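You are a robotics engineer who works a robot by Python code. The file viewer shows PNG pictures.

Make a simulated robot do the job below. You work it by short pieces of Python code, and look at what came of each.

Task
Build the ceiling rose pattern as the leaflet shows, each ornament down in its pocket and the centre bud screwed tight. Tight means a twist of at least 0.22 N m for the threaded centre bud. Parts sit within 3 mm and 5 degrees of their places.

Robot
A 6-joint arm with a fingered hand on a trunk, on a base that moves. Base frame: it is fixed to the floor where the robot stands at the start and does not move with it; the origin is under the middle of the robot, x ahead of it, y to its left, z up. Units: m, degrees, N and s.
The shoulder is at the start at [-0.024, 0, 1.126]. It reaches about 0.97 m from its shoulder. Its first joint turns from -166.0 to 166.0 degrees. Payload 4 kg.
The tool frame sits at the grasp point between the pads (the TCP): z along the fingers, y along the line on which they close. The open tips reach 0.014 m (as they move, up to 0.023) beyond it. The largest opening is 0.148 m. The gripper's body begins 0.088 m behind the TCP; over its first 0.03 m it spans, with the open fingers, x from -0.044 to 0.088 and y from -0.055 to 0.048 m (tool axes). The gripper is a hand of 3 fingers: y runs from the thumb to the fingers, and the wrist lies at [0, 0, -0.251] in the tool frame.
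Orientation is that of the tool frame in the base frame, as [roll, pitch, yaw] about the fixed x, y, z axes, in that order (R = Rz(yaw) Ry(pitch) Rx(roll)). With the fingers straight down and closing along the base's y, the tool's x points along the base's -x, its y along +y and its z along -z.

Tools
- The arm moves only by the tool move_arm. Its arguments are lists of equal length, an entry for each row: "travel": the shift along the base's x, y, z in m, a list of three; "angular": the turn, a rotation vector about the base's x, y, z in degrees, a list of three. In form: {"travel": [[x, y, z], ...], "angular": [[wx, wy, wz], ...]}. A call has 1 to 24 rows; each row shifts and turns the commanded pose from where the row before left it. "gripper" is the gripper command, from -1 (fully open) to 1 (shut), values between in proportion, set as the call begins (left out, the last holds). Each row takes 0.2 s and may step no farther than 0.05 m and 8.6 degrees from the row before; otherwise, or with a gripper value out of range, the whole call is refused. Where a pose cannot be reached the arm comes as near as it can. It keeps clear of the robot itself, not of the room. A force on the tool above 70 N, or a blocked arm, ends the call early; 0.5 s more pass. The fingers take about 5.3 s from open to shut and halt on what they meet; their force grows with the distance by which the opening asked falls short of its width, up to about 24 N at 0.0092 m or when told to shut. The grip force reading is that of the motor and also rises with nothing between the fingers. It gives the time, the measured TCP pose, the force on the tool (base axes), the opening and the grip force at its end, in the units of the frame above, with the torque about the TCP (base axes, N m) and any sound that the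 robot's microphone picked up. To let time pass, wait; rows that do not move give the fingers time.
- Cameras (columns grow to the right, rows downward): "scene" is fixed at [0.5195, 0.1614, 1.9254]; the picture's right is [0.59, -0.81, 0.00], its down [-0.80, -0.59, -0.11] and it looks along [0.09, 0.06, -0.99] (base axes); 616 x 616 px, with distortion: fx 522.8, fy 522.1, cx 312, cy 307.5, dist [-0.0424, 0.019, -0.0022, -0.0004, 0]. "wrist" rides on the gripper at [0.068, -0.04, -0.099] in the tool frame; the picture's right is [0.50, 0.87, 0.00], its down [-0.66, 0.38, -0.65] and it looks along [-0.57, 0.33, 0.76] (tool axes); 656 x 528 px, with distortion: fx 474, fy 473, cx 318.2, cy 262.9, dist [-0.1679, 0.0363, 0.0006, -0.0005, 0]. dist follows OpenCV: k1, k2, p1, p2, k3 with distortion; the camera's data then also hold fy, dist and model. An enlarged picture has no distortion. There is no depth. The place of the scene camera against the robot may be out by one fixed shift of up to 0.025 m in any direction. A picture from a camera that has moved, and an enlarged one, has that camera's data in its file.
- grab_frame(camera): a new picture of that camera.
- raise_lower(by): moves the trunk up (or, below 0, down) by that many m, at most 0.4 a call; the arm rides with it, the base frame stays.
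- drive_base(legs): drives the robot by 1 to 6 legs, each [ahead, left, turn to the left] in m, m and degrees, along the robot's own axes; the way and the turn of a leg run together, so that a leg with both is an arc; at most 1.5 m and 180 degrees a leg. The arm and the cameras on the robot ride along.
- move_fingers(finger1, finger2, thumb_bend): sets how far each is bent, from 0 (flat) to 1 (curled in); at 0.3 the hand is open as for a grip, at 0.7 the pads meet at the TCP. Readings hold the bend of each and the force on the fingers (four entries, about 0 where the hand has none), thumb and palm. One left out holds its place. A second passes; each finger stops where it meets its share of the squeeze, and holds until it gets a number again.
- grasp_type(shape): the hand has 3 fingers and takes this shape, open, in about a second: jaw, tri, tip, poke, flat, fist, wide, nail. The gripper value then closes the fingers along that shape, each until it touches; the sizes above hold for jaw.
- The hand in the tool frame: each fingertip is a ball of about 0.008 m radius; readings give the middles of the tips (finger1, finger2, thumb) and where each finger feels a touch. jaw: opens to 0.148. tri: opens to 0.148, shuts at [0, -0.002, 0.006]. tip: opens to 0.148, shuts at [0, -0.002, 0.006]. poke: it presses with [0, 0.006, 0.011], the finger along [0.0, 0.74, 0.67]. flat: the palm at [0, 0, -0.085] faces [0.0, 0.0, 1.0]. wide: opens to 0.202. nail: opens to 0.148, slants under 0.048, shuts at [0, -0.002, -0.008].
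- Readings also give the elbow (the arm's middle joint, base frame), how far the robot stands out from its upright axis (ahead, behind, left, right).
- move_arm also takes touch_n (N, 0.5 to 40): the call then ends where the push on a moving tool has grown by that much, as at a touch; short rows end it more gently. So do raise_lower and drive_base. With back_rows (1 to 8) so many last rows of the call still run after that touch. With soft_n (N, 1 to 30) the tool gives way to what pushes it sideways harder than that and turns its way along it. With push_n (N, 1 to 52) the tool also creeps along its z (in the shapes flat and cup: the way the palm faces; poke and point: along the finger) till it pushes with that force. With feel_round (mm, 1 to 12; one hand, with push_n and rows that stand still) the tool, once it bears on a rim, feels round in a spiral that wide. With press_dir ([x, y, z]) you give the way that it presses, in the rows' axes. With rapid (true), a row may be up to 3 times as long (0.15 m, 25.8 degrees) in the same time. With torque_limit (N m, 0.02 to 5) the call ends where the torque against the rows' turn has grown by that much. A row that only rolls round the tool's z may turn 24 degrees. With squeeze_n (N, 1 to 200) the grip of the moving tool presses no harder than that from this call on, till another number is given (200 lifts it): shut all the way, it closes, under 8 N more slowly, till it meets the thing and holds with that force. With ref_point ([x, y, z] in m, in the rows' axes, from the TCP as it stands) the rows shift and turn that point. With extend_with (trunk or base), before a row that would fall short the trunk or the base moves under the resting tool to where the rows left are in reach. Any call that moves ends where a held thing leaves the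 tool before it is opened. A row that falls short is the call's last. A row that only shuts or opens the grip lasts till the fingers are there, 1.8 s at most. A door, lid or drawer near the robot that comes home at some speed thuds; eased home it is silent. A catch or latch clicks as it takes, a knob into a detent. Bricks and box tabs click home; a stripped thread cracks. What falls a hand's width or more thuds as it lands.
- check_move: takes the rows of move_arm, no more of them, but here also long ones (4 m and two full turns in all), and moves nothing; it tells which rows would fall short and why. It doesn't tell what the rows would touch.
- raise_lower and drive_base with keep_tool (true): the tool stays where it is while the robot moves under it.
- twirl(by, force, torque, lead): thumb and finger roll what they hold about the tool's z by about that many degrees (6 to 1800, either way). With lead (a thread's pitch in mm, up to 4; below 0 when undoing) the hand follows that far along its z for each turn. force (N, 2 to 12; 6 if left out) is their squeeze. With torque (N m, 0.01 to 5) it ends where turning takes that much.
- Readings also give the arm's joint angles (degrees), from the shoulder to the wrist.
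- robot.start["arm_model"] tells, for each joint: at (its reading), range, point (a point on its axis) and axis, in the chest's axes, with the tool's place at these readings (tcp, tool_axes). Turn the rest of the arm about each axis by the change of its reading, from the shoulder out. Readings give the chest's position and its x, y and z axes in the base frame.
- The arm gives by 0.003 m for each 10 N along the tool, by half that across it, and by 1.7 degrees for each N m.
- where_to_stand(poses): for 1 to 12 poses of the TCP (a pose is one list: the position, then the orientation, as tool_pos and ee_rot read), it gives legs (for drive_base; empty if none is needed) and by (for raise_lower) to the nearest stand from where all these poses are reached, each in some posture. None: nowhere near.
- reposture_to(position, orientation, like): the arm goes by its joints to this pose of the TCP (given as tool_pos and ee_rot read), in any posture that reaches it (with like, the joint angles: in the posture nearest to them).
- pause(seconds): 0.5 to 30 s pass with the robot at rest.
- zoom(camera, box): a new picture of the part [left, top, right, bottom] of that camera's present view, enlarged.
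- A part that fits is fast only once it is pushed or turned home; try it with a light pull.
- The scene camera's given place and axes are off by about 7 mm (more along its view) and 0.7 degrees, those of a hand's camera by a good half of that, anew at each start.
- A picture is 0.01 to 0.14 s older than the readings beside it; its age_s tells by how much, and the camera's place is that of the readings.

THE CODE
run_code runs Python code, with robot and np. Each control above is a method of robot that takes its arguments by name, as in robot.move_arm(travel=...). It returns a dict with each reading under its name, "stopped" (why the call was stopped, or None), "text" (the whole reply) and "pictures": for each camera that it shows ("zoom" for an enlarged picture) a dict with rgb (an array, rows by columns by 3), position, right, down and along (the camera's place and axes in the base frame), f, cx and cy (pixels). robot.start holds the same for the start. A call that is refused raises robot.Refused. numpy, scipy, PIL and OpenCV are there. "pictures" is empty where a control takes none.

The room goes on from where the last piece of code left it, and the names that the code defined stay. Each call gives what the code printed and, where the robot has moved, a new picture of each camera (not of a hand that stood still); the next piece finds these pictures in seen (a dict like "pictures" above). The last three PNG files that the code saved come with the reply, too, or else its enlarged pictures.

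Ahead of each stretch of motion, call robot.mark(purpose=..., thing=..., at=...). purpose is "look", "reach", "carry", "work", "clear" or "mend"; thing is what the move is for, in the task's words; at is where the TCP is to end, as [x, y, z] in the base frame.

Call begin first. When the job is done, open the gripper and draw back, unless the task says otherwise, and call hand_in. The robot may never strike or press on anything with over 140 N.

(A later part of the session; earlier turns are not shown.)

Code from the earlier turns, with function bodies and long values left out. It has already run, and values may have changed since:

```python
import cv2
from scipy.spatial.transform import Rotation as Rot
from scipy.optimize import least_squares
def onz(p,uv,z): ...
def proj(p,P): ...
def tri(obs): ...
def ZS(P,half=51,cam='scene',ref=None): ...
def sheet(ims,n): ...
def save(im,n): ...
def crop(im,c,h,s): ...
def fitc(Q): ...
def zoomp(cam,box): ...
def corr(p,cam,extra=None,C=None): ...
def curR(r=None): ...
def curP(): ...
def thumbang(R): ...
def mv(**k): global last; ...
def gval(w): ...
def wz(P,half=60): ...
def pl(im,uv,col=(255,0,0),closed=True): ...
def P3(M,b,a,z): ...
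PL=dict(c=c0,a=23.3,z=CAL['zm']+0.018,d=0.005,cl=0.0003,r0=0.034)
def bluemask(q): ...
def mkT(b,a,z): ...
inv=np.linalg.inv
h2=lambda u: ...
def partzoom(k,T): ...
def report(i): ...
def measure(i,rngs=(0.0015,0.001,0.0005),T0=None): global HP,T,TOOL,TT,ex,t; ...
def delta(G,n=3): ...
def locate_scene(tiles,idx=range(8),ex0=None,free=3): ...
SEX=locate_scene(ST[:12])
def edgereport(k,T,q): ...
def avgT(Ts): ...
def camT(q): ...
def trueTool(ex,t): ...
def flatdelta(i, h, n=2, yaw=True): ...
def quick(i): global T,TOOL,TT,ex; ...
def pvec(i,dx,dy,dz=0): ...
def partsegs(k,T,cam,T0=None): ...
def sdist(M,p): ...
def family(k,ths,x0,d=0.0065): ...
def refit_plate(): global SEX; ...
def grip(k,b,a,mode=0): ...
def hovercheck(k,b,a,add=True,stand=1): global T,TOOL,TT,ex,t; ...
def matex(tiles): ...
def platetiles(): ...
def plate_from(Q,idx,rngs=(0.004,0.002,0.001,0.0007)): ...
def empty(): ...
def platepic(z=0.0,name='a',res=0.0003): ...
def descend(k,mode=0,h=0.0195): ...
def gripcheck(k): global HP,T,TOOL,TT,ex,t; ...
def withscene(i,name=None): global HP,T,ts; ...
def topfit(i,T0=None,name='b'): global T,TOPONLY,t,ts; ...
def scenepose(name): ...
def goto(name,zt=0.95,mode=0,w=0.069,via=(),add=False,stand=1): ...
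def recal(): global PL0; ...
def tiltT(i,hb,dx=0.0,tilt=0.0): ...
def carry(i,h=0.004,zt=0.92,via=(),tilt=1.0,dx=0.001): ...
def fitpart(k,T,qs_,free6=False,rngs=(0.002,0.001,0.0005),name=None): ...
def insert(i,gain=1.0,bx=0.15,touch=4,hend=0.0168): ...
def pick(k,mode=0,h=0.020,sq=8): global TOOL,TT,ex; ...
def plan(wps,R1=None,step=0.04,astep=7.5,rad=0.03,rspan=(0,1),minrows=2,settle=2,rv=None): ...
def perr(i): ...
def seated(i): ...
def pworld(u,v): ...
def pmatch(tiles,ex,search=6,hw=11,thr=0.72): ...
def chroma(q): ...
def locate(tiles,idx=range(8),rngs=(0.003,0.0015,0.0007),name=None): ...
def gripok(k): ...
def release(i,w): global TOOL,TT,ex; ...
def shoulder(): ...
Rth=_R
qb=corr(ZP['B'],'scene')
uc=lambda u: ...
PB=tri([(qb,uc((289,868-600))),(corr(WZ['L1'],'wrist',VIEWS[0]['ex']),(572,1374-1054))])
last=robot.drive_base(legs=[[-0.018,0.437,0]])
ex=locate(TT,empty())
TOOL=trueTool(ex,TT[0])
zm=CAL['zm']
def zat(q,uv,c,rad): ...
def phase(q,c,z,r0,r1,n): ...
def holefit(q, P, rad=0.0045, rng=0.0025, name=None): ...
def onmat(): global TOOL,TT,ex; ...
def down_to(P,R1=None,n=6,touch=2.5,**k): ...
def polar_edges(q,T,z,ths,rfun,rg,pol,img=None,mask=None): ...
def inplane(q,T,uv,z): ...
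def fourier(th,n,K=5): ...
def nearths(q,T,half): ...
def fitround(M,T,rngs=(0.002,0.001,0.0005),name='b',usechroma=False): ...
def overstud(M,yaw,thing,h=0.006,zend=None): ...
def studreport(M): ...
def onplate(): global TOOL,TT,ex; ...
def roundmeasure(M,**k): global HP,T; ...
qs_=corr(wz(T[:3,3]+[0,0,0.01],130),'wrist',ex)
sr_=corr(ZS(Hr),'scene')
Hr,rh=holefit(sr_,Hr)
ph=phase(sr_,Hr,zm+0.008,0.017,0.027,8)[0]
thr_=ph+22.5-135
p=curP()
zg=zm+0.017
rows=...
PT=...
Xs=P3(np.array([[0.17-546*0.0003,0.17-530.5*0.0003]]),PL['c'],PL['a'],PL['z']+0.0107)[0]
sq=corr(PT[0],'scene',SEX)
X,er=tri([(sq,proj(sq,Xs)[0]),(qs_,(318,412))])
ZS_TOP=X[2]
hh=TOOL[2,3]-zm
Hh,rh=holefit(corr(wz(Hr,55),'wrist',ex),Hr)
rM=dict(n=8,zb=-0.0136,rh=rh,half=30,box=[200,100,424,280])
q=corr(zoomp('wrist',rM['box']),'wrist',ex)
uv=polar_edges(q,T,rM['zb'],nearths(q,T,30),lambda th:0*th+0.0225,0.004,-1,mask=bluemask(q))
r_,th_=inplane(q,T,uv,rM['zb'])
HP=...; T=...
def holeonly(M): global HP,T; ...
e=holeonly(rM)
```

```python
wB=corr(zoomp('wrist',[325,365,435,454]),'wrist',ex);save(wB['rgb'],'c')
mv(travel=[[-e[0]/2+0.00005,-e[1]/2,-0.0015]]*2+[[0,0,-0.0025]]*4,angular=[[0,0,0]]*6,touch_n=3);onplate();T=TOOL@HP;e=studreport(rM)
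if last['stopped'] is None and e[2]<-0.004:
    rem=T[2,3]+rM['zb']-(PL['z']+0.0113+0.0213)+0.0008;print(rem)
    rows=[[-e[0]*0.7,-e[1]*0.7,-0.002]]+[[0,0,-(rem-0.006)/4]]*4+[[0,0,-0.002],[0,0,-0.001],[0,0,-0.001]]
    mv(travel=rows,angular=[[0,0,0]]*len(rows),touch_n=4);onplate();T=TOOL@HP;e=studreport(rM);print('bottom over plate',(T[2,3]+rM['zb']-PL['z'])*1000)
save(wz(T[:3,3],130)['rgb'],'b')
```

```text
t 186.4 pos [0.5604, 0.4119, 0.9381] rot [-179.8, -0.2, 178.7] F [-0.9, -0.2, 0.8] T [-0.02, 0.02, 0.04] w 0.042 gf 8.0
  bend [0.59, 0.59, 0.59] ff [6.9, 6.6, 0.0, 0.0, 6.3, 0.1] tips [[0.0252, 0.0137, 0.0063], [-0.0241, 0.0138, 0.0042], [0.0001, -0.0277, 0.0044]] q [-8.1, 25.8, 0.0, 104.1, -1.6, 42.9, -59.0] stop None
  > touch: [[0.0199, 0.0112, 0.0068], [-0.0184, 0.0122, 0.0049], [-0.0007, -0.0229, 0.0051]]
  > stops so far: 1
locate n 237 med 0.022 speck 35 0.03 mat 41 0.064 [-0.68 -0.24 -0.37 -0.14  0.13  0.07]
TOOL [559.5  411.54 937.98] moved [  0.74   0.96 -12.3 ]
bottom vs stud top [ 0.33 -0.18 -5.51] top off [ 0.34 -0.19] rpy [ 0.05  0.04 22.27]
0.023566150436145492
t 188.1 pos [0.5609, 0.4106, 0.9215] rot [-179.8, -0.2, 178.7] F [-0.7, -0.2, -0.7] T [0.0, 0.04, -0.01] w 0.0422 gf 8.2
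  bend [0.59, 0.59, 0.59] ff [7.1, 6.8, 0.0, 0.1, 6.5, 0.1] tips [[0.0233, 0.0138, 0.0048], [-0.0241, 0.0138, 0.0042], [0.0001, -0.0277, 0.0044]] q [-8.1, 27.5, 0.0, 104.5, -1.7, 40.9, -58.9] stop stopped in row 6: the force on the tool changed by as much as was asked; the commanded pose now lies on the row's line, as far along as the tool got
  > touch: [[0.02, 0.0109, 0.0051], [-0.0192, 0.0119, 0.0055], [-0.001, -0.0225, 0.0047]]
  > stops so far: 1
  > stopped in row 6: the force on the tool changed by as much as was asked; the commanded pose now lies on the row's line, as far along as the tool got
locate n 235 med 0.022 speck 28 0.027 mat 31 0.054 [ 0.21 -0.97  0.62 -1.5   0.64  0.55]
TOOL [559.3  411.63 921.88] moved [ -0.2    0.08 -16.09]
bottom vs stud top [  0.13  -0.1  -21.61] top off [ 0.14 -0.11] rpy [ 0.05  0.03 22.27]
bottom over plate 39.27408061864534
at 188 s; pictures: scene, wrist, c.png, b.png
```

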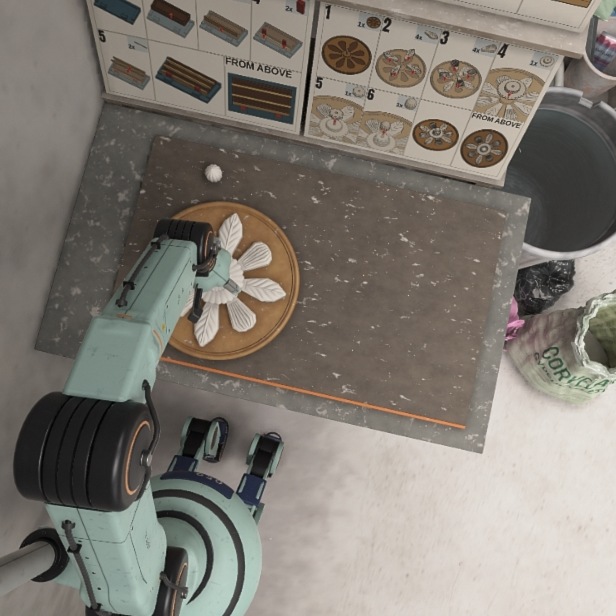

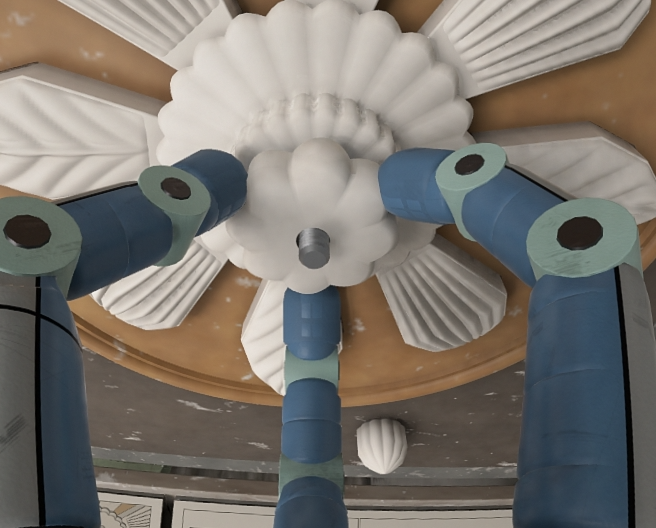

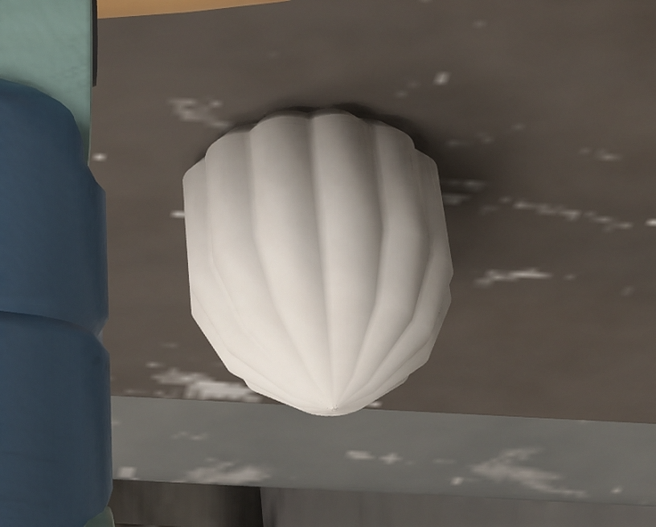

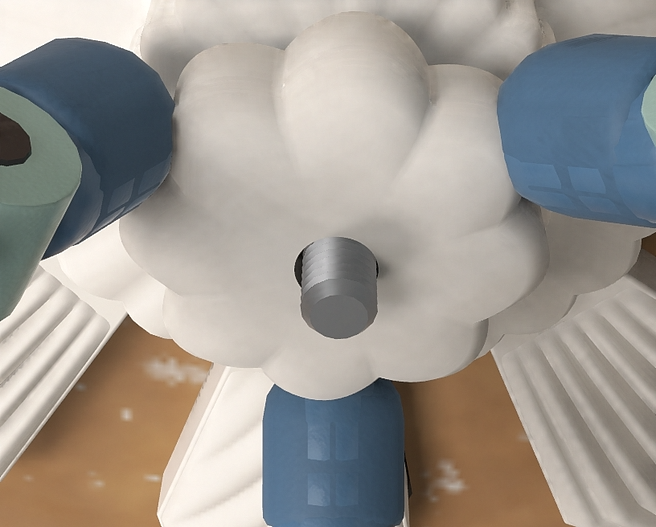

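```python
rows=[[-0.0003,0.0003,-0.001]]+[[0,0,-0.0014]]*3+[[0,0,-0.001],[0,0,-0.0007]]
mv(travel=rows,angular=[[0,0,0]]*len(rows),touch_n=6);onplate();T=TOOL@HP;e=studreport(rM);print('bottom over plate',(T[2,3]+rM['zb']-PL['z'])*1000)
save(wz(T[:3,3],130)['rgb'],'b')
```

```text
t 189.6 pos [0.5607, 0.4135, 0.917] rot [-179.8, -0.2, 178.7] F [-1.4, -1.2, 3.3] T [0.02, 0.04, -0.01] w 0.0426 gf 8.2
  bend [0.59, 0.6, 0.59] ff [8.2, 7.4, 0.0, 0.1, 7.2, 0.0] tips [[0.0251, 0.0139, 0.0053], [-0.0241, 0.0138, 0.0042], [0.0003, -0.0281, 0.0061]] q [-8.1, 28.1, 0.0, 104.5, -1.7, 40.3, -58.9] stop None
  > touch: [[0.0207, 0.0121, 0.0066], [-0.02, 0.0112, 0.0058], [-0.0012, -0.0228, 0.006]]
  > stops so far: 1
locate n 224 med 0.024 speck 24 0.036 mat 31 0.06 [-0.5  -0.13 -0.57 -0.16 -1.29 -0.39]
TOOL [559.03 412.57 916.75] moved [-0.28  0.94 -5.13]
bottom vs stud top [ -0.15   0.85 -26.74] top off [-0.13  0.83] rpy [ 0.07  0.06 22.27]
bottom over plate 34.1442715943483
at 190 s; pictures: scene, wrist, b.png
```

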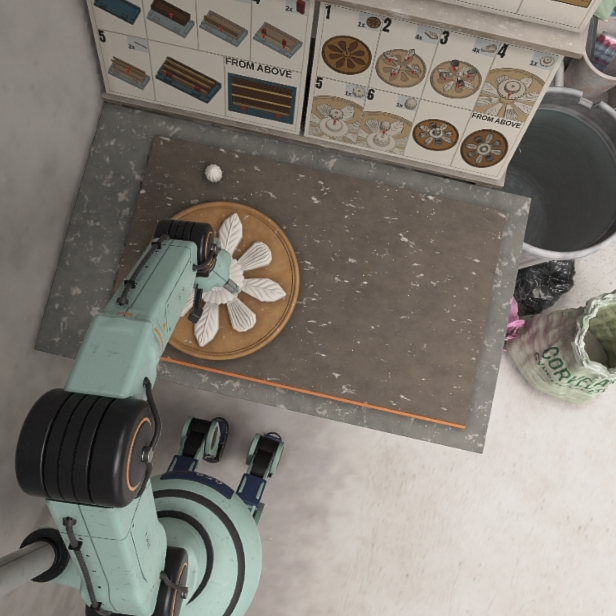

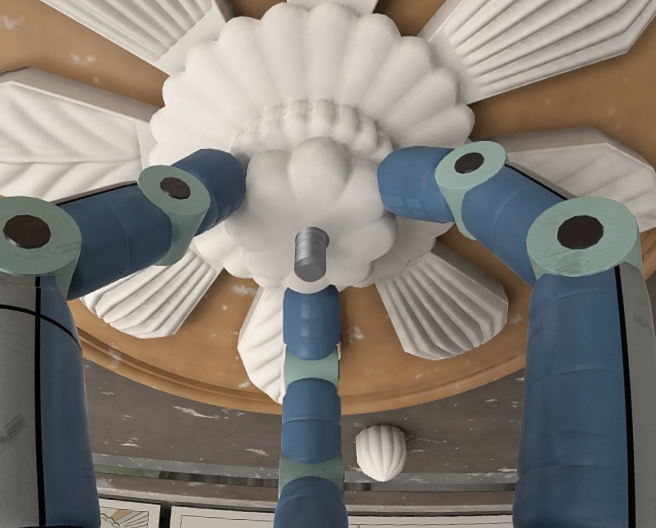

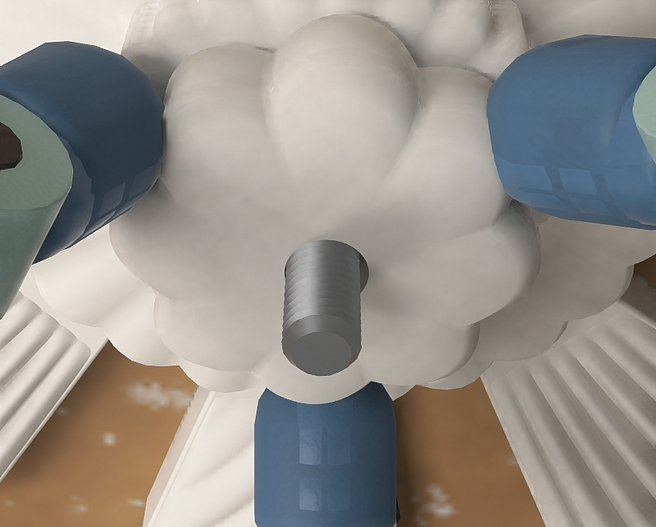

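```python
robot.mark(purpose='clear',thing='small rosette',at=(curP()+[0,0,0.045]).tolist())
mv(travel=[[0,-0.0003,0],[0,0,0.0007],[0,0,0.001]],angular=[[0,0,0]]*3,gripper=gval(0.054));onplate()
qh=corr(wz(T[:3,3],55),'wrist',ex);save(qh['rgb'],'b')
sB=corr(ZS(PB[0]),'scene');im=sB['rgb'].copy();Bc=PB[0].copy()
Bc=tri([(qb,uc((289,868-600))),(wB,(332,409))])[0];print('apex',Bc,Bc[2]-zm)
th=np.radians(np.arange(0,360,5));im2=wB['rgb'].copy()
for z_ in (0.0007,0.0187):
    C3=np.c_[Bc[0]+0.017*np.cos(th),Bc[1]+0.017*np.sin(th),0*th+zm+z_];pl(im,proj(sB,C3));pl(im2,proj(wB,C3))
save(sheet([crop(im,(308,308),100,3),im2],2),'a')
thB=3.0;p=curP();zg=zm+0.0205
rows=plan([[p[0],p[1],0.965],[*(p[:2]+0.4*(Bc[:2]-p[:2])),0.96],[Bc[0],Bc[1],0.925],[Bc[0],Bc[1],zg+0.03]],Rth(thB),rad=0.02,rspan=(0.13,0.9),step=0.035,astep=8.4)
print(robot.check_move(travel=rows['travel'][:-1]+[[0,0,-0.03]],angular=rows['angular'])['text'],len(rows['travel']))
```

```text
t 191.1 pos [0.5613, 0.4117, 0.9162] rot [-179.8, -0.2, 178.7] F [0.3, -0.1, -0.7] T [-0.01, -0.02, 0.0] w 0.0541 gf 0.1
  bend [0.55, 0.56, 0.55] ff [0.0, 0.0, 0.0, 0.0, 0.0, 0.1] tips [[0.0294, 0.0167, 0.0063], [-0.0298, 0.0173, 0.005], [0.0002, -0.0349, 0.0065]] q [-8.0, 28.0, 0.0, 104.5, -1.7, 40.3, -58.9] stop None
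  > stops so far: 1
locate n 236 med 0.023 speck 27 0.032 mat 38 0.069 [-1.54  0.63 -0.17 -1.63  0.72  0.03]
TOOL [559.65 411.72 916.78] moved [ 0.62 -0.85  0.03]
apex [0.7314 0.5573 0.885 ] 0.03405778807955118
every row is in reach
fingertips at the last pose, as now bent (base frame): [[0.715, 0.528, 0.866], [0.712, 0.588, 0.867], [0.765, 0.56, 0.866]] 22
at 191 s; pictures: scene, wrist, b.png, a.png
```

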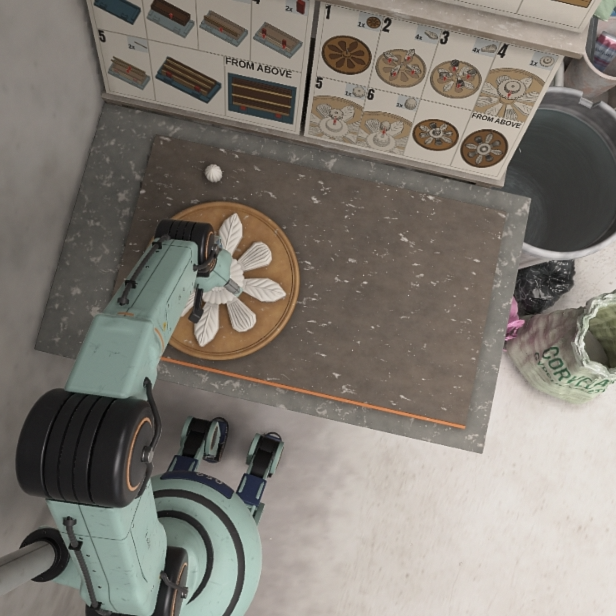

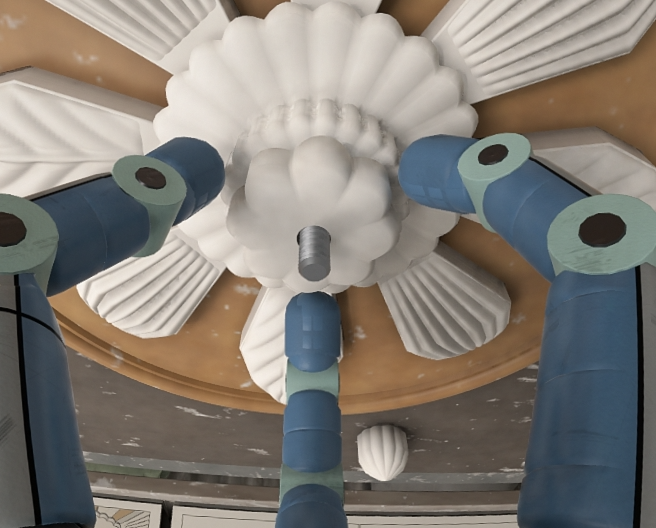

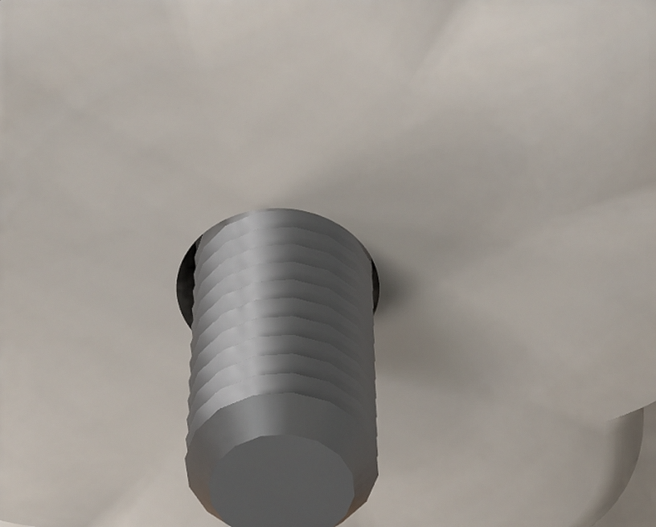

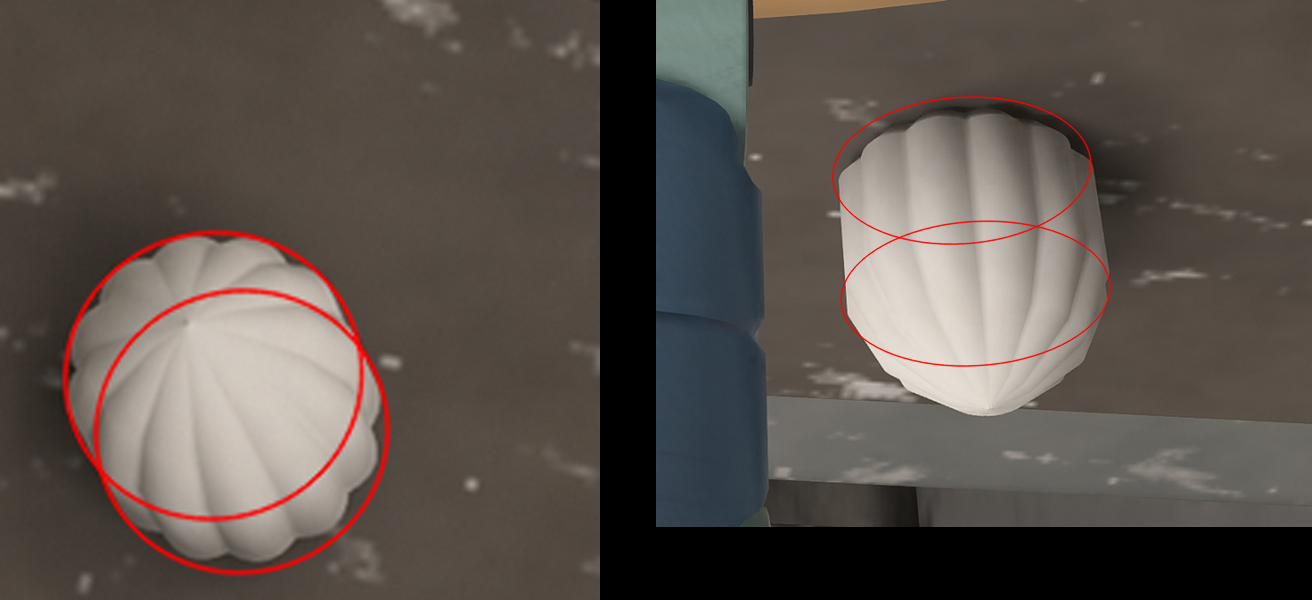

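```python
E=onz(qh,[(177,287),(380,290),(278,208)],PL['z']+0.047);cc_,rr_=fitc(E);Ph=qh['position']+(np.r_[cc_,E[0,2]]-qh['position'])*0.00455/rr_;print('small rosette hole top',((Ph-[*PL['c'],PL['z']])*1000).round(2))
robot.mark(purpose='reach',thing='centre bud',at=[Bc[0],Bc[1],zg])
mv(**rows,gripper=gval(0.052));onmat()
qB=corr(wz(Bc-[0,0,0.015],90),'wrist',ex);im=qB['rgb'].copy()
def budover(q,Tb,im):
    th=np.radians(np.arange(0,360,5))
    for z_ in (0.0,0.018): pl(im,proj(q,np.c_[0.0166*np.cos(th),0.0166*np.sin(th),0*th+z_]@Tb[:3,:3].T+Tb[:3,3]))
    u=proj(q,Tb[:3,:3]@[0,0,HB]+Tb[:3,3])[0];cv2.circle(im,(int(round(u[0])),int(round(u[1]))),12,(255,0,0),1);return im
HB=0.0333
save(cv2.resize(budover(qB,mkT(Bc[:2],0,zm+0.0007),im),None,fx=2,fy=2,interpolation=cv2.INTER_CUBIC),'b')
```

```text
small rosette hole top [ 0.24 -0.04 47.8 ]
t 195.6 pos [0.7298, 0.5604, 0.9016] rot [-180.0, -0.3, -86.8] F [-0.5, 0.0, 0.0] T [-0.04, -0.02, 0.01] w 0.0507 gf 0.0
  bend [0.56, 0.56, 0.56] ff [0.1, 0.1, 0.1, 0.1, 0.1, 0.1] tips [[0.028, 0.017, 0.0056], [-0.0286, 0.0179, 0.0064], [0.0003, -0.0336, 0.0053]] q [-12.0, 68.5, 0.0, 24.9, -2.0, 79.2, -150.5] stop None
  > mean force: [0.41, 0.28, -0.32]
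  > stops so far: 1
mat n 44 med 0.021 [ 0.27 -0.17 -0.4   0.68 -0.71  0.47]
TOOL [730.84 558.06 901.6 ]
at 196 s; pictures: scene, wrist, b.png
```

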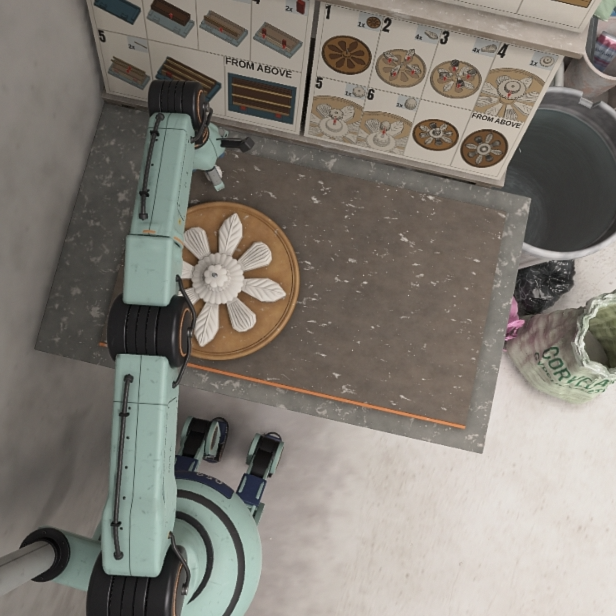

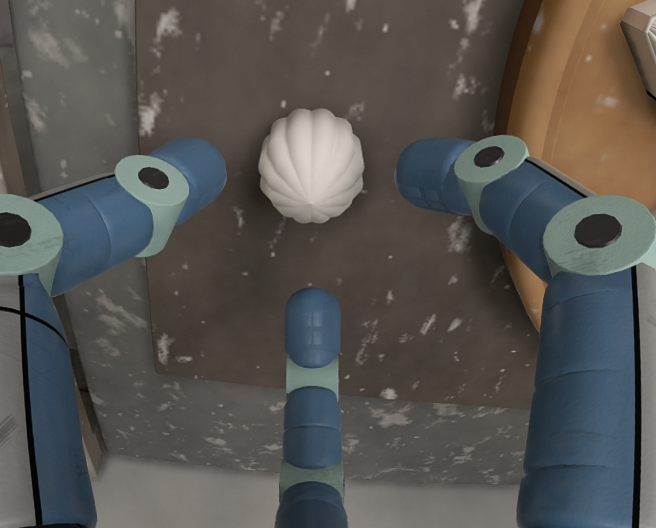

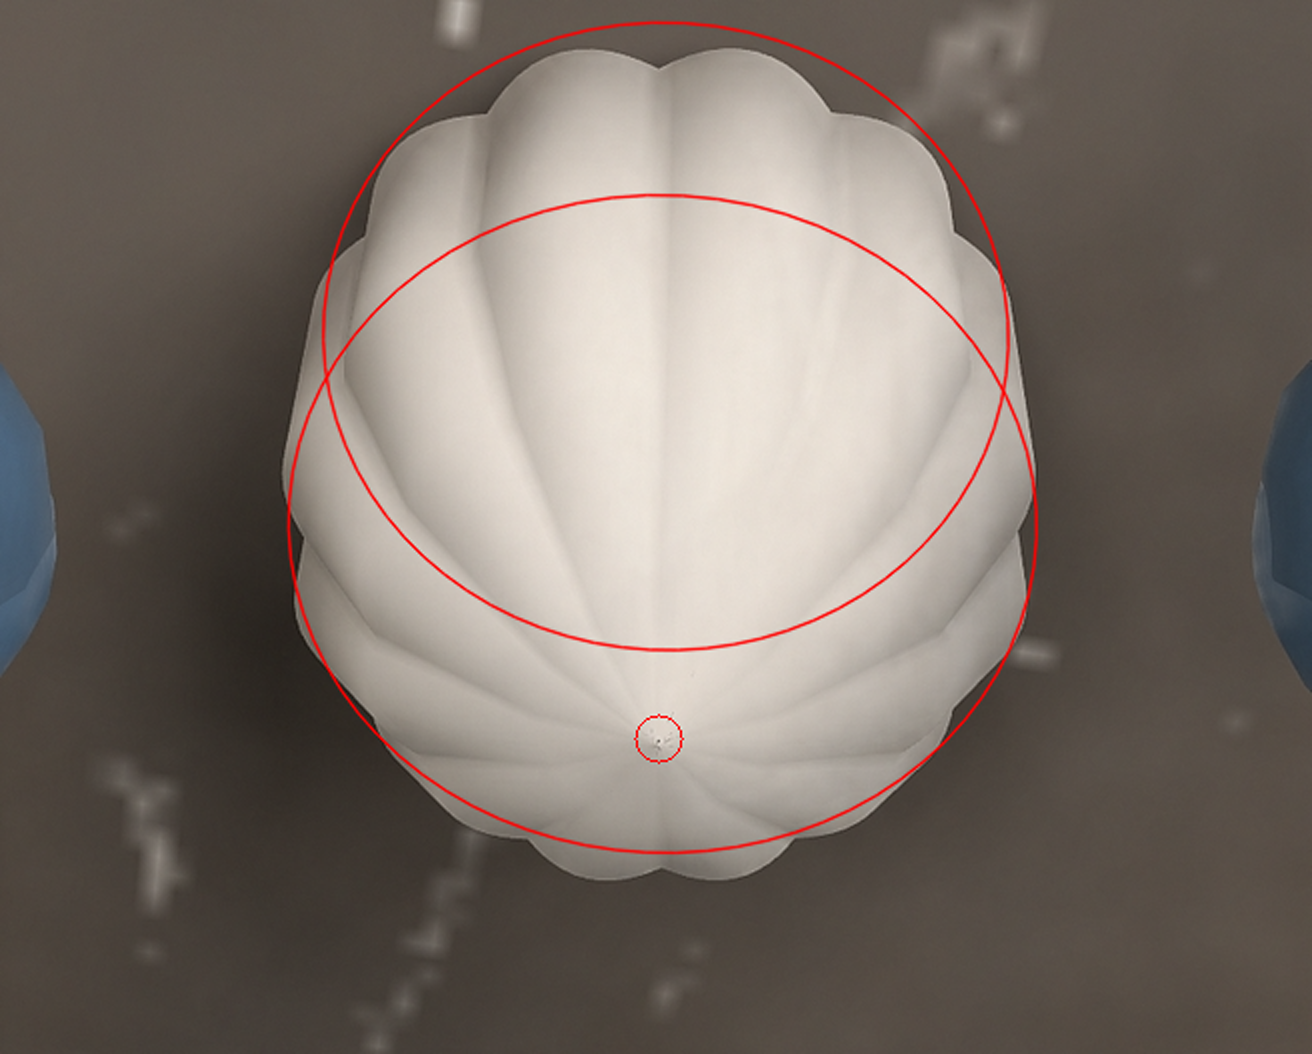

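```python
lowN=h2([(365,236),(487,114),(660,68),(832,112),(954,232)]);upN=h2([(529,838),(661,869),(796,837)])
a0=np.degrees(np.arctan2(*(qB['position']-Bc)[[1,0]]))
def ring(r,z,angs): a=np.radians(angs);return np.c_[r*np.cos(a),r*np.sin(a),0*a+z]
def budpts(x): return np.r_[ring(x[0],x[1],np.array([60,30,0,-30,-60.])),ring(x[2],x[3],np.array([150,180,210.])),[[0,0,HB]]]
def f_(x):
    Tb=mkT(x[5:7],a0+x[4]*1000,zm+0.0007);return (proj(qB,budpts(x)@Tb[:3,:3].T+Tb[:3,3])-np.r_[lowN,upN,[h2((659,741))]]).ravel()
s=least_squares(f_,[0.0155,0.002,0.013,0.025,0,*Bc[:2]],x_scale=0.001);print(s.x*1000,abs(s.fun).max());BP=budpts(s.x);Tb0=mkT(s.x[5:7],a0+s.x[4]*1000,zm+0.0007)
r=down_to([*s.x[5:7],zm+0.0205],Rth(thB));onmat();hh=TOOL[2,3]-zm;print(hh*1000)
if r['stopped'] is None and np.linalg.norm(Tb0[:2,3]-TOOL[:2,3])<0.004:
    d=Tb0[:2,3]-TOOL[:2,3]
    mv(travel=[[d[0]*0.7,d[1]*0.7,0.0205-hh]]+[[0,0,0]]*7,angular=[[0,0,0]]*8,gripper=1,squeeze_n=8);onmat()
qB=corr(zoomp('wrist',[200,140,424,320]),'wrist',ex);save(cv2.resize(qB['rgb'],None,fx=2,fy=2,interpolation=cv2.INTER_CUBIC),'b')
print((proj(qB,BP@Tb0[:3,:3].T+Tb0[:3,3])*2+0.5).round())
```

```text
[ 15.7439   2.9497  11.9831  25.5177   1.5923 731.4077 557.4033] 1.0306590806375766
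d [  0.57  -0.65 -30.18] [ 0.3   0.21 -0.24]
t 197.3 pos [0.7312, 0.5589, 0.8711] rot [180.0, 0.2, -87.3] F [-0.3, -0.4, -0.3] T [0.01, 0.02, -0.02] w 0.0507 gf 0.1
  bend [0.56, 0.56, 0.56] ff [0.1, 0.0, 0.0, 0.0, 0.1, 0.0] tips [[0.028, 0.017, 0.0056], [-0.0286, 0.0179, 0.0064], [0.0003, -0.0336, 0.0053]] q [-11.7, 71.0, 0.0, 24.7, -1.4, 77.0, -150.3] stop None
  > stops so far: 1
mat n 44 med 0.021 [ 1.68 -0.02  0.47  0.13 -1.05 -0.92]
TOOL [731.42 558.01 871.87]
20.951706154221593
t 200.1 pos [0.7302, 0.5575, 0.8704] rot [180.0, 0.2, -87.3] F [-0.5, 0.2, -0.4] T [0.03, -0.01, 0.02] w 0.0272 gf 5.9
  bend [0.62, 0.63, 0.63] ff [5.1, 5.5, 0.1, 0.0, 5.4, 0.0] tips [[0.0202, 0.0118, 0.0055], [-0.0182, 0.0109, 0.0057], [-0.001, -0.0212, 0.0058]] q [-11.7, 70.4, 0.0, 26.0, -1.4, 76.2, -150.3] stop None
  > mean force: [0.03, -0.08, -0.03]
  > touch: [[0.0145, 0.0095, 0.0054], [-0.014, 0.0073, 0.0062], [-0.0003, -0.0161, 0.0059]]
  > stops so far: 1
mat n 39 med 0.019 [ 0.3   0.32 -0.7   1.03 -0.25 -0.51]
TOOL [730.66 557.45 870.69]
[[356. 260.]
 [467. 153.]
 [633. 111.]
 [801. 149.]
 [919. 253.]
 [512. 853.]
 [642. 877.]
 [769. 851.]
 [632. 803.]]
at 200 s; pictures: scene, wrist, b.png
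```

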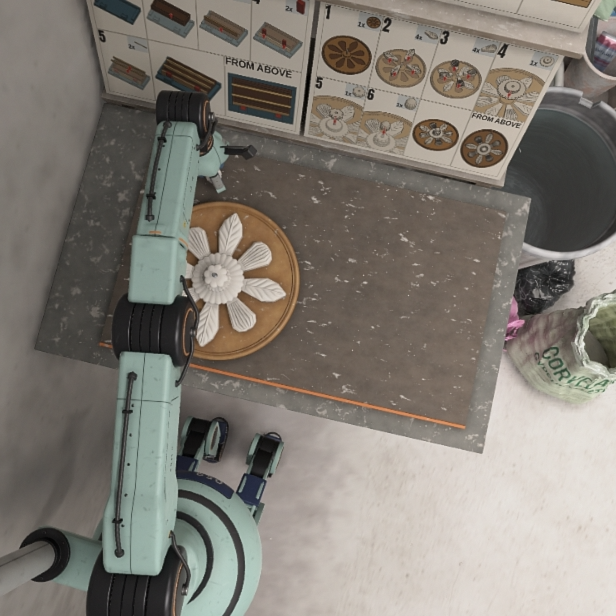

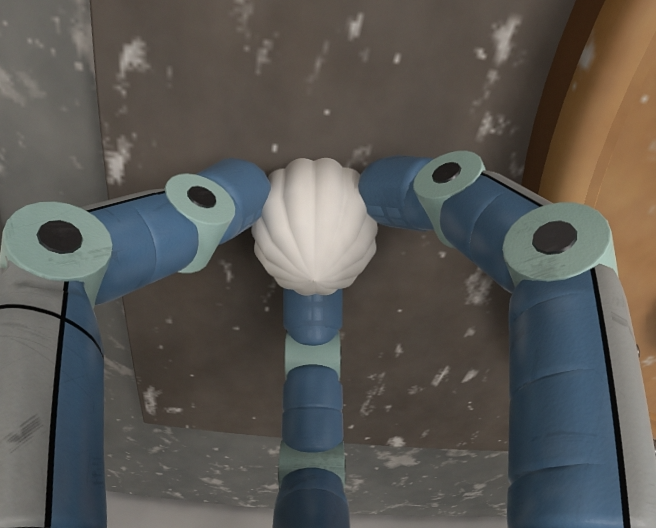

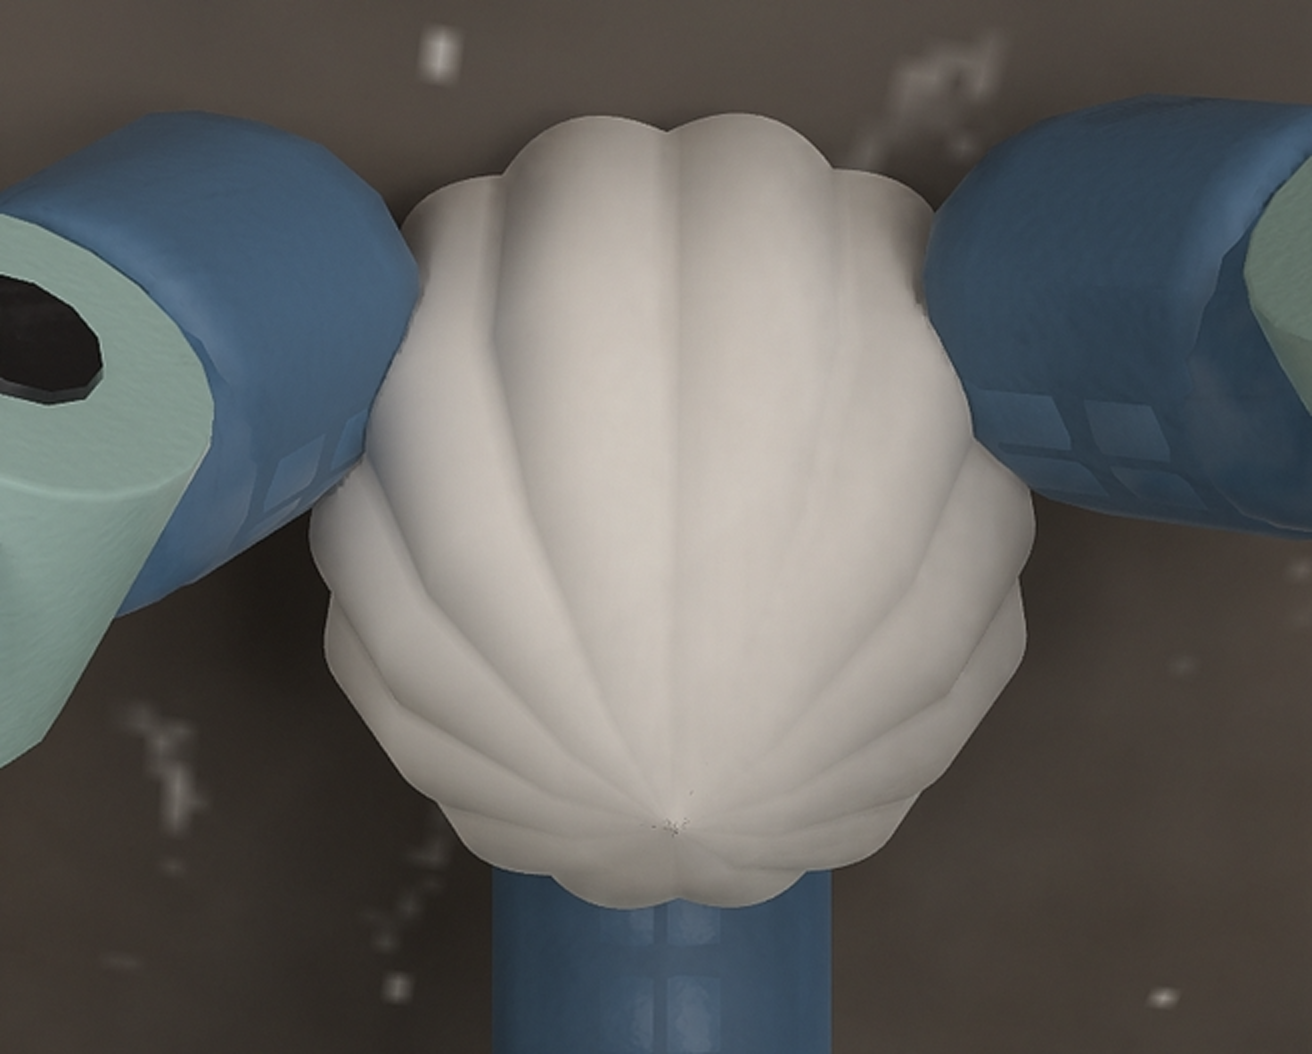

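```python
def budfit(q,idx,uv,T0,zprior=None):
    def up(x):
        X=T0.copy();X[:3,:3]=Rot.from_rotvec(x[3:]*20).as_matrix()@T0[:3,:3];X[:3,3]+=x[:3];return X
    s=least_squares(lambda x:np.r_[(proj(q,BP[idx]@up(x)[:3,:3].T+up(x)[:3,3])-uv).ravel(),x[2]/(zprior or 1)*0.5],np.zeros(6),x_scale=0.001);X=up(s.x)
    print('bud px',abs(s.fun).max().round(2),(X[:3,3]*1000).round(2),'axis',np.degrees(X[:2,2]).round(2));return X
T=budfit(qB,[1,2,3,5,6,7,8],h2([(502,174),(667,132),(833,168),(551,875),(679,897),(807,871),(672,826)]),Tb0,0.0005)
HP=inv(TOOL)@T;print(HP[:3,3]*1000,np.degrees(HP[:2,2]))
R1=Rth(thumbang(curR()));G=np.eye(4);G[:3,:3]=R1.as_matrix();G[:3,3]=np.array([*PL['c'],ZS_TOP+0.006])-G[:3,:3]@HP[:3,3]
p=curP();u=G[:2,3]-p[:2];u/=np.linalg.norm(u);zt=G[2,3]+0.018
robot.mark(purpose='carry',thing='centre bud',at=[G[0,3],G[1,3],G[2,3]-0.009])
mv(**plan([[p[0]-0.002,p[1]-0.001,0.915],[*(p[:2]+0.08*u),zt],[G[0,3],G[1,3],zt],G[:3,3]],R1,rad=0.02,step=0.03,rspan=(0.1,0.8)));onplate()
qB=corr(zoomp('wrist',[200,140,424,320]),'wrist',ex);save(cv2.resize(qB['rgb'],None,fx=2,fy=2,interpolation=cv2.INTER_CUBIC),'b')
T=TOOL@HP;print((proj(qB,BP@T[:3,:3].T+T[:3,3])*2+0.5).round().tolist());e=studreport(dict(zb=0))
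```

```text
bud px 0.98 [729.55 557.15 852.15] axis [0.03 0.07]
[ 0.2922  1.1072 18.5387] [-0.1932  0.0337]
t 203.4 pos [0.561, 0.4141, 0.9552] rot [180.0, 0.2, -87.3] F [0.4, -0.1, 0.4] T [-0.01, 0.02, 0.02] w 0.0279 gf 8.7
  bend [0.62, 0.63, 0.63] ff [7.4, 7.1, 0.0, 0.0, 7.8, 0.0] tips [[0.0196, 0.0113, 0.0057], [-0.0182, 0.0109, 0.0057], [-0.001, -0.0212, 0.0058]] q [-8.2, 24.1, 0.0, 103.7, -1.3, 44.8, -153.3] stop None
  > mean force: [0.2, -0.21, 0.02]
  > touch: [[0.0157, 0.0079, 0.0063], [-0.0135, 0.0084, 0.006], [0.0003, -0.0163, 0.006]]
  > stops so far: 1
locate n 225 med 0.016 speck 39 0.034 mat 21 0.029 [1.38 0.87 0.24 0.26 1.16 0.5 ]
TOOL [561.   412.81 954.99] moved [-169.66 -144.64   84.3 ]
[[390.0, 282.0], [501.0, 175.0], [666.0, 132.0], [835.0, 169.0], [952.0, 272.0], [550.0, 874.0], [679.0, 897.0], [807.0, 870.0], [672.0, 826.0]]
bottom vs stud top [ 0.73 -0.04  7.73] top off [ 0.73 -0.04] rpy [ -0.1   -0.07 -55.98]
at 203 s; pictures: scene, wrist, b.png
```

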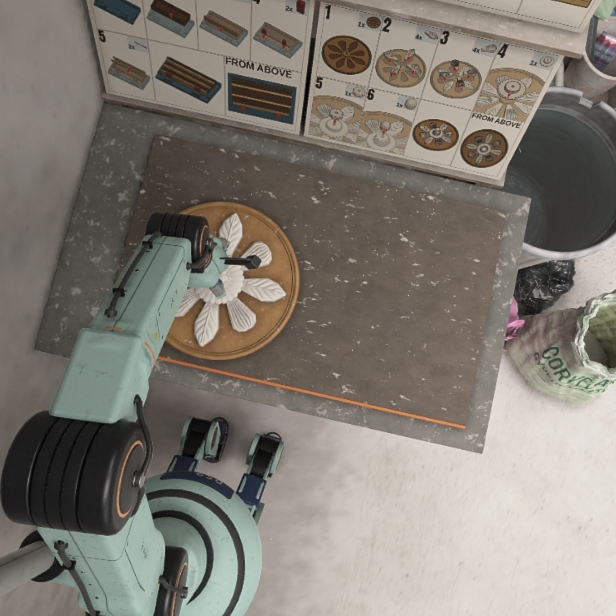

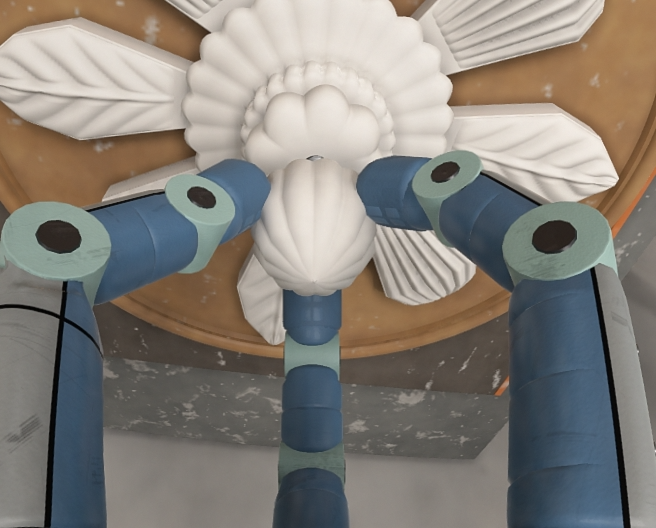

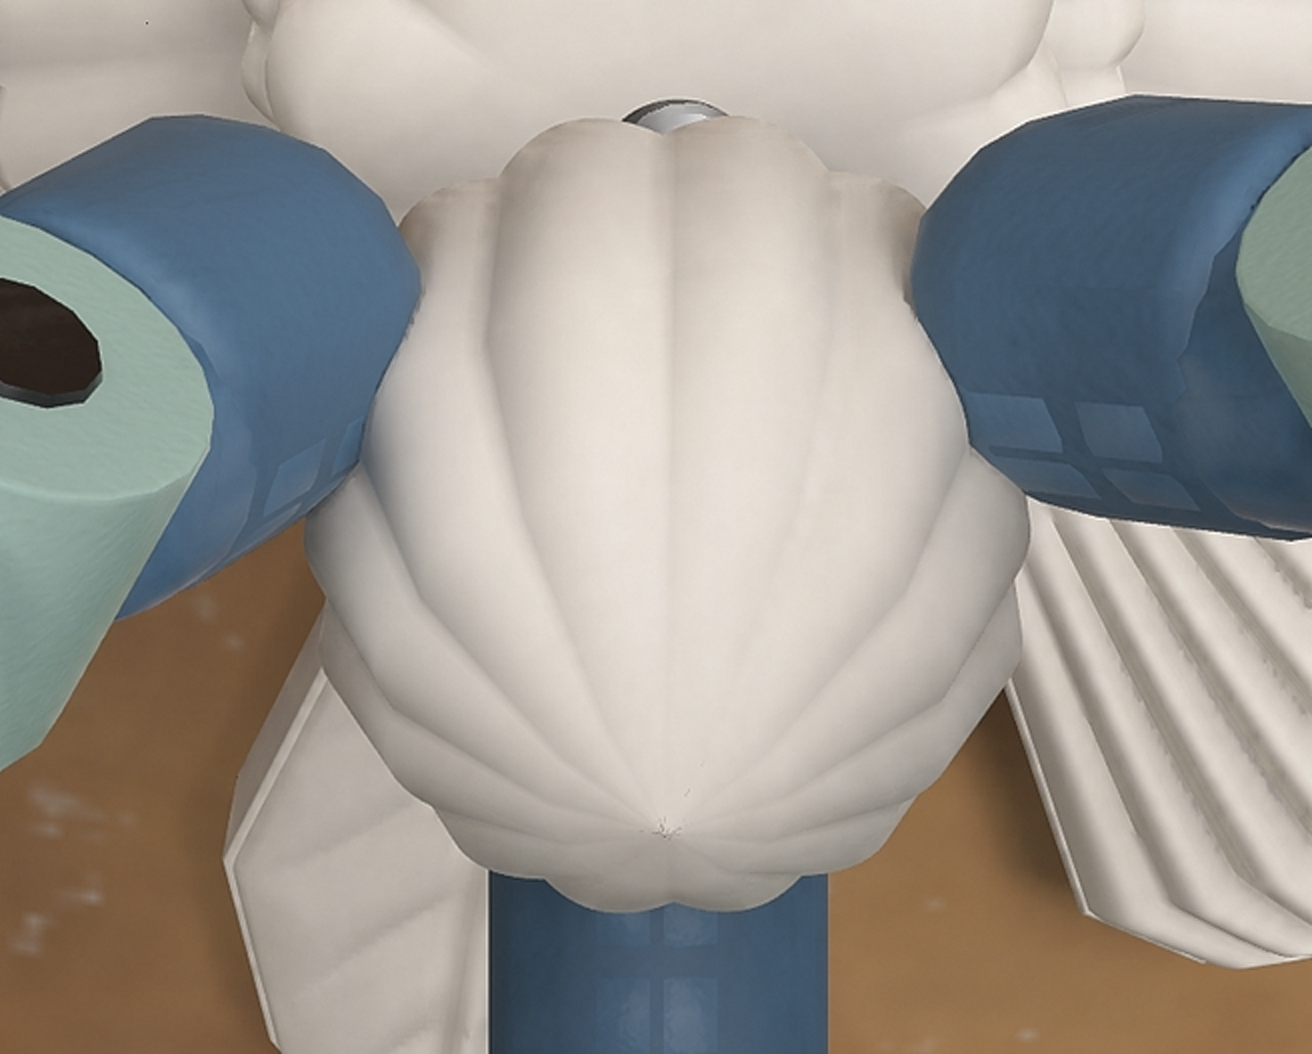

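```python
onplate(); T=TOOL@HP; studreport(dict(zb=0))
print(HP.round(4))
p=robot.grab_frame(camera='wrist')['pictures']['wrist']
save(p['rgb'],'w.png')
q=zoomp('wrist',[200,140,424,320]); qq=corr(q,'wrist',ex)
im=q['rgb'].copy(); budover(qq,T,im); save(im,'wz.png')
s=ZS([0.559,0.4125,0.92]); 
print(type(s))
```

```text
locate n 227 med 0.018 speck 40 0.036 mat 21 0.041 [1.41 0.86 0.22 0.34 1.25 0.55]
TOOL [561.01 412.81 954.98] moved [ 0.01 -0.   -0.01]
bottom vs stud top [ 0.74 -0.04  7.72] top off [ 0.74 -0.04] rpy [ -0.11  -0.07 -55.98]
[[ 0.8548 -0.519  -0.0034  0.0003]
 [-0.519  -0.8548  0.0006  0.0011]
 [-0.0032  0.0012 -1.      0.0185]
 [ 0.      0.      0.      1.    ]]
<class 'dict'>
at 203 s; pictures: w.png.png, wz.png.png
```

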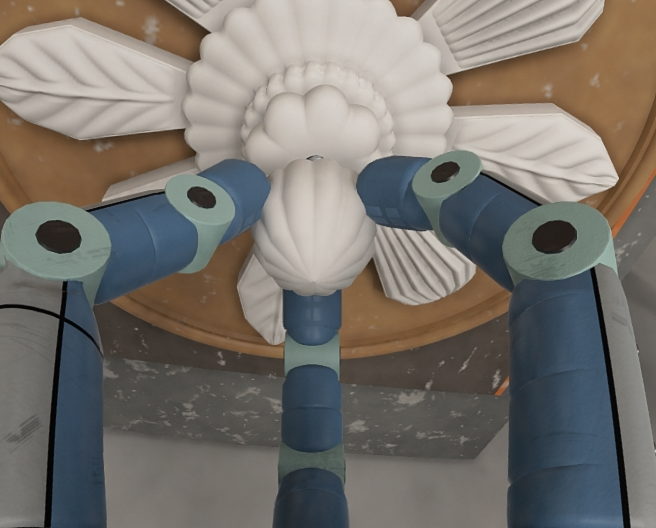

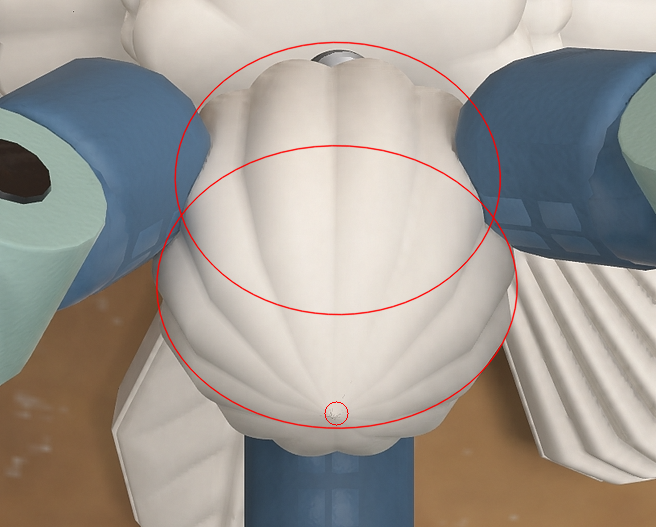

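```python
P=TOOL[:3,3]+np.array([-0.00075,0.0,-0.0115])
robot.mark(purpose='carry',thing='centre bud',at=[0.5603,0.4141,0.9455])
r=down_to(P,None,n=8,touch=2.5)
onplate(); T=TOOL@HP; studreport(dict(zb=0))
q=zoomp('wrist',[200,140,424,320]); qq=corr(q,'wrist',ex)
im=q['rgb'].copy(); budover(qq,T,im); save(im,'wz')
```

```text
d [ -0.75   0.   -11.5 ] [0. 0. 0.]
t 205.4 pos [0.5614, 0.4131, 0.9426] rot [180.0, 0.2, -87.3] F [-0.7, 0.6, -0.5] T [-0.03, 0.01, 0.01] w 0.0279 gf 7.9
  bend [0.62, 0.63, 0.63] ff [7.3, 7.3, 0.0, 0.0, 8.0, 0.0] tips [[0.0196, 0.0113, 0.0057], [-0.0182, 0.0109, 0.0057], [-0.001, -0.0212, 0.0058]] q [-8.1, 25.3, 0.0, 104.0, -1.4, 43.2, -153.2] stop None
  > touch: [[0.0151, 0.0075, 0.0058], [-0.0136, 0.008, 0.0055], [0.0001, -0.0158, 0.0062]]
  > stops so far: 1
locate n 215 med 0.018 speck 38 0.034 mat 16 0.04 [ 0.2  -0.44  0.18 -0.17 -0.73  0.23]
TOOL [561.02 412.81 943.03] moved [  0.01   0.   -11.95]
bottom vs stud top [ 0.75 -0.04 -4.22] top off [ 0.75 -0.04] rpy [ -0.1   -0.07 -55.98]
at 205 s; pictures: scene, wrist, wz.png
```

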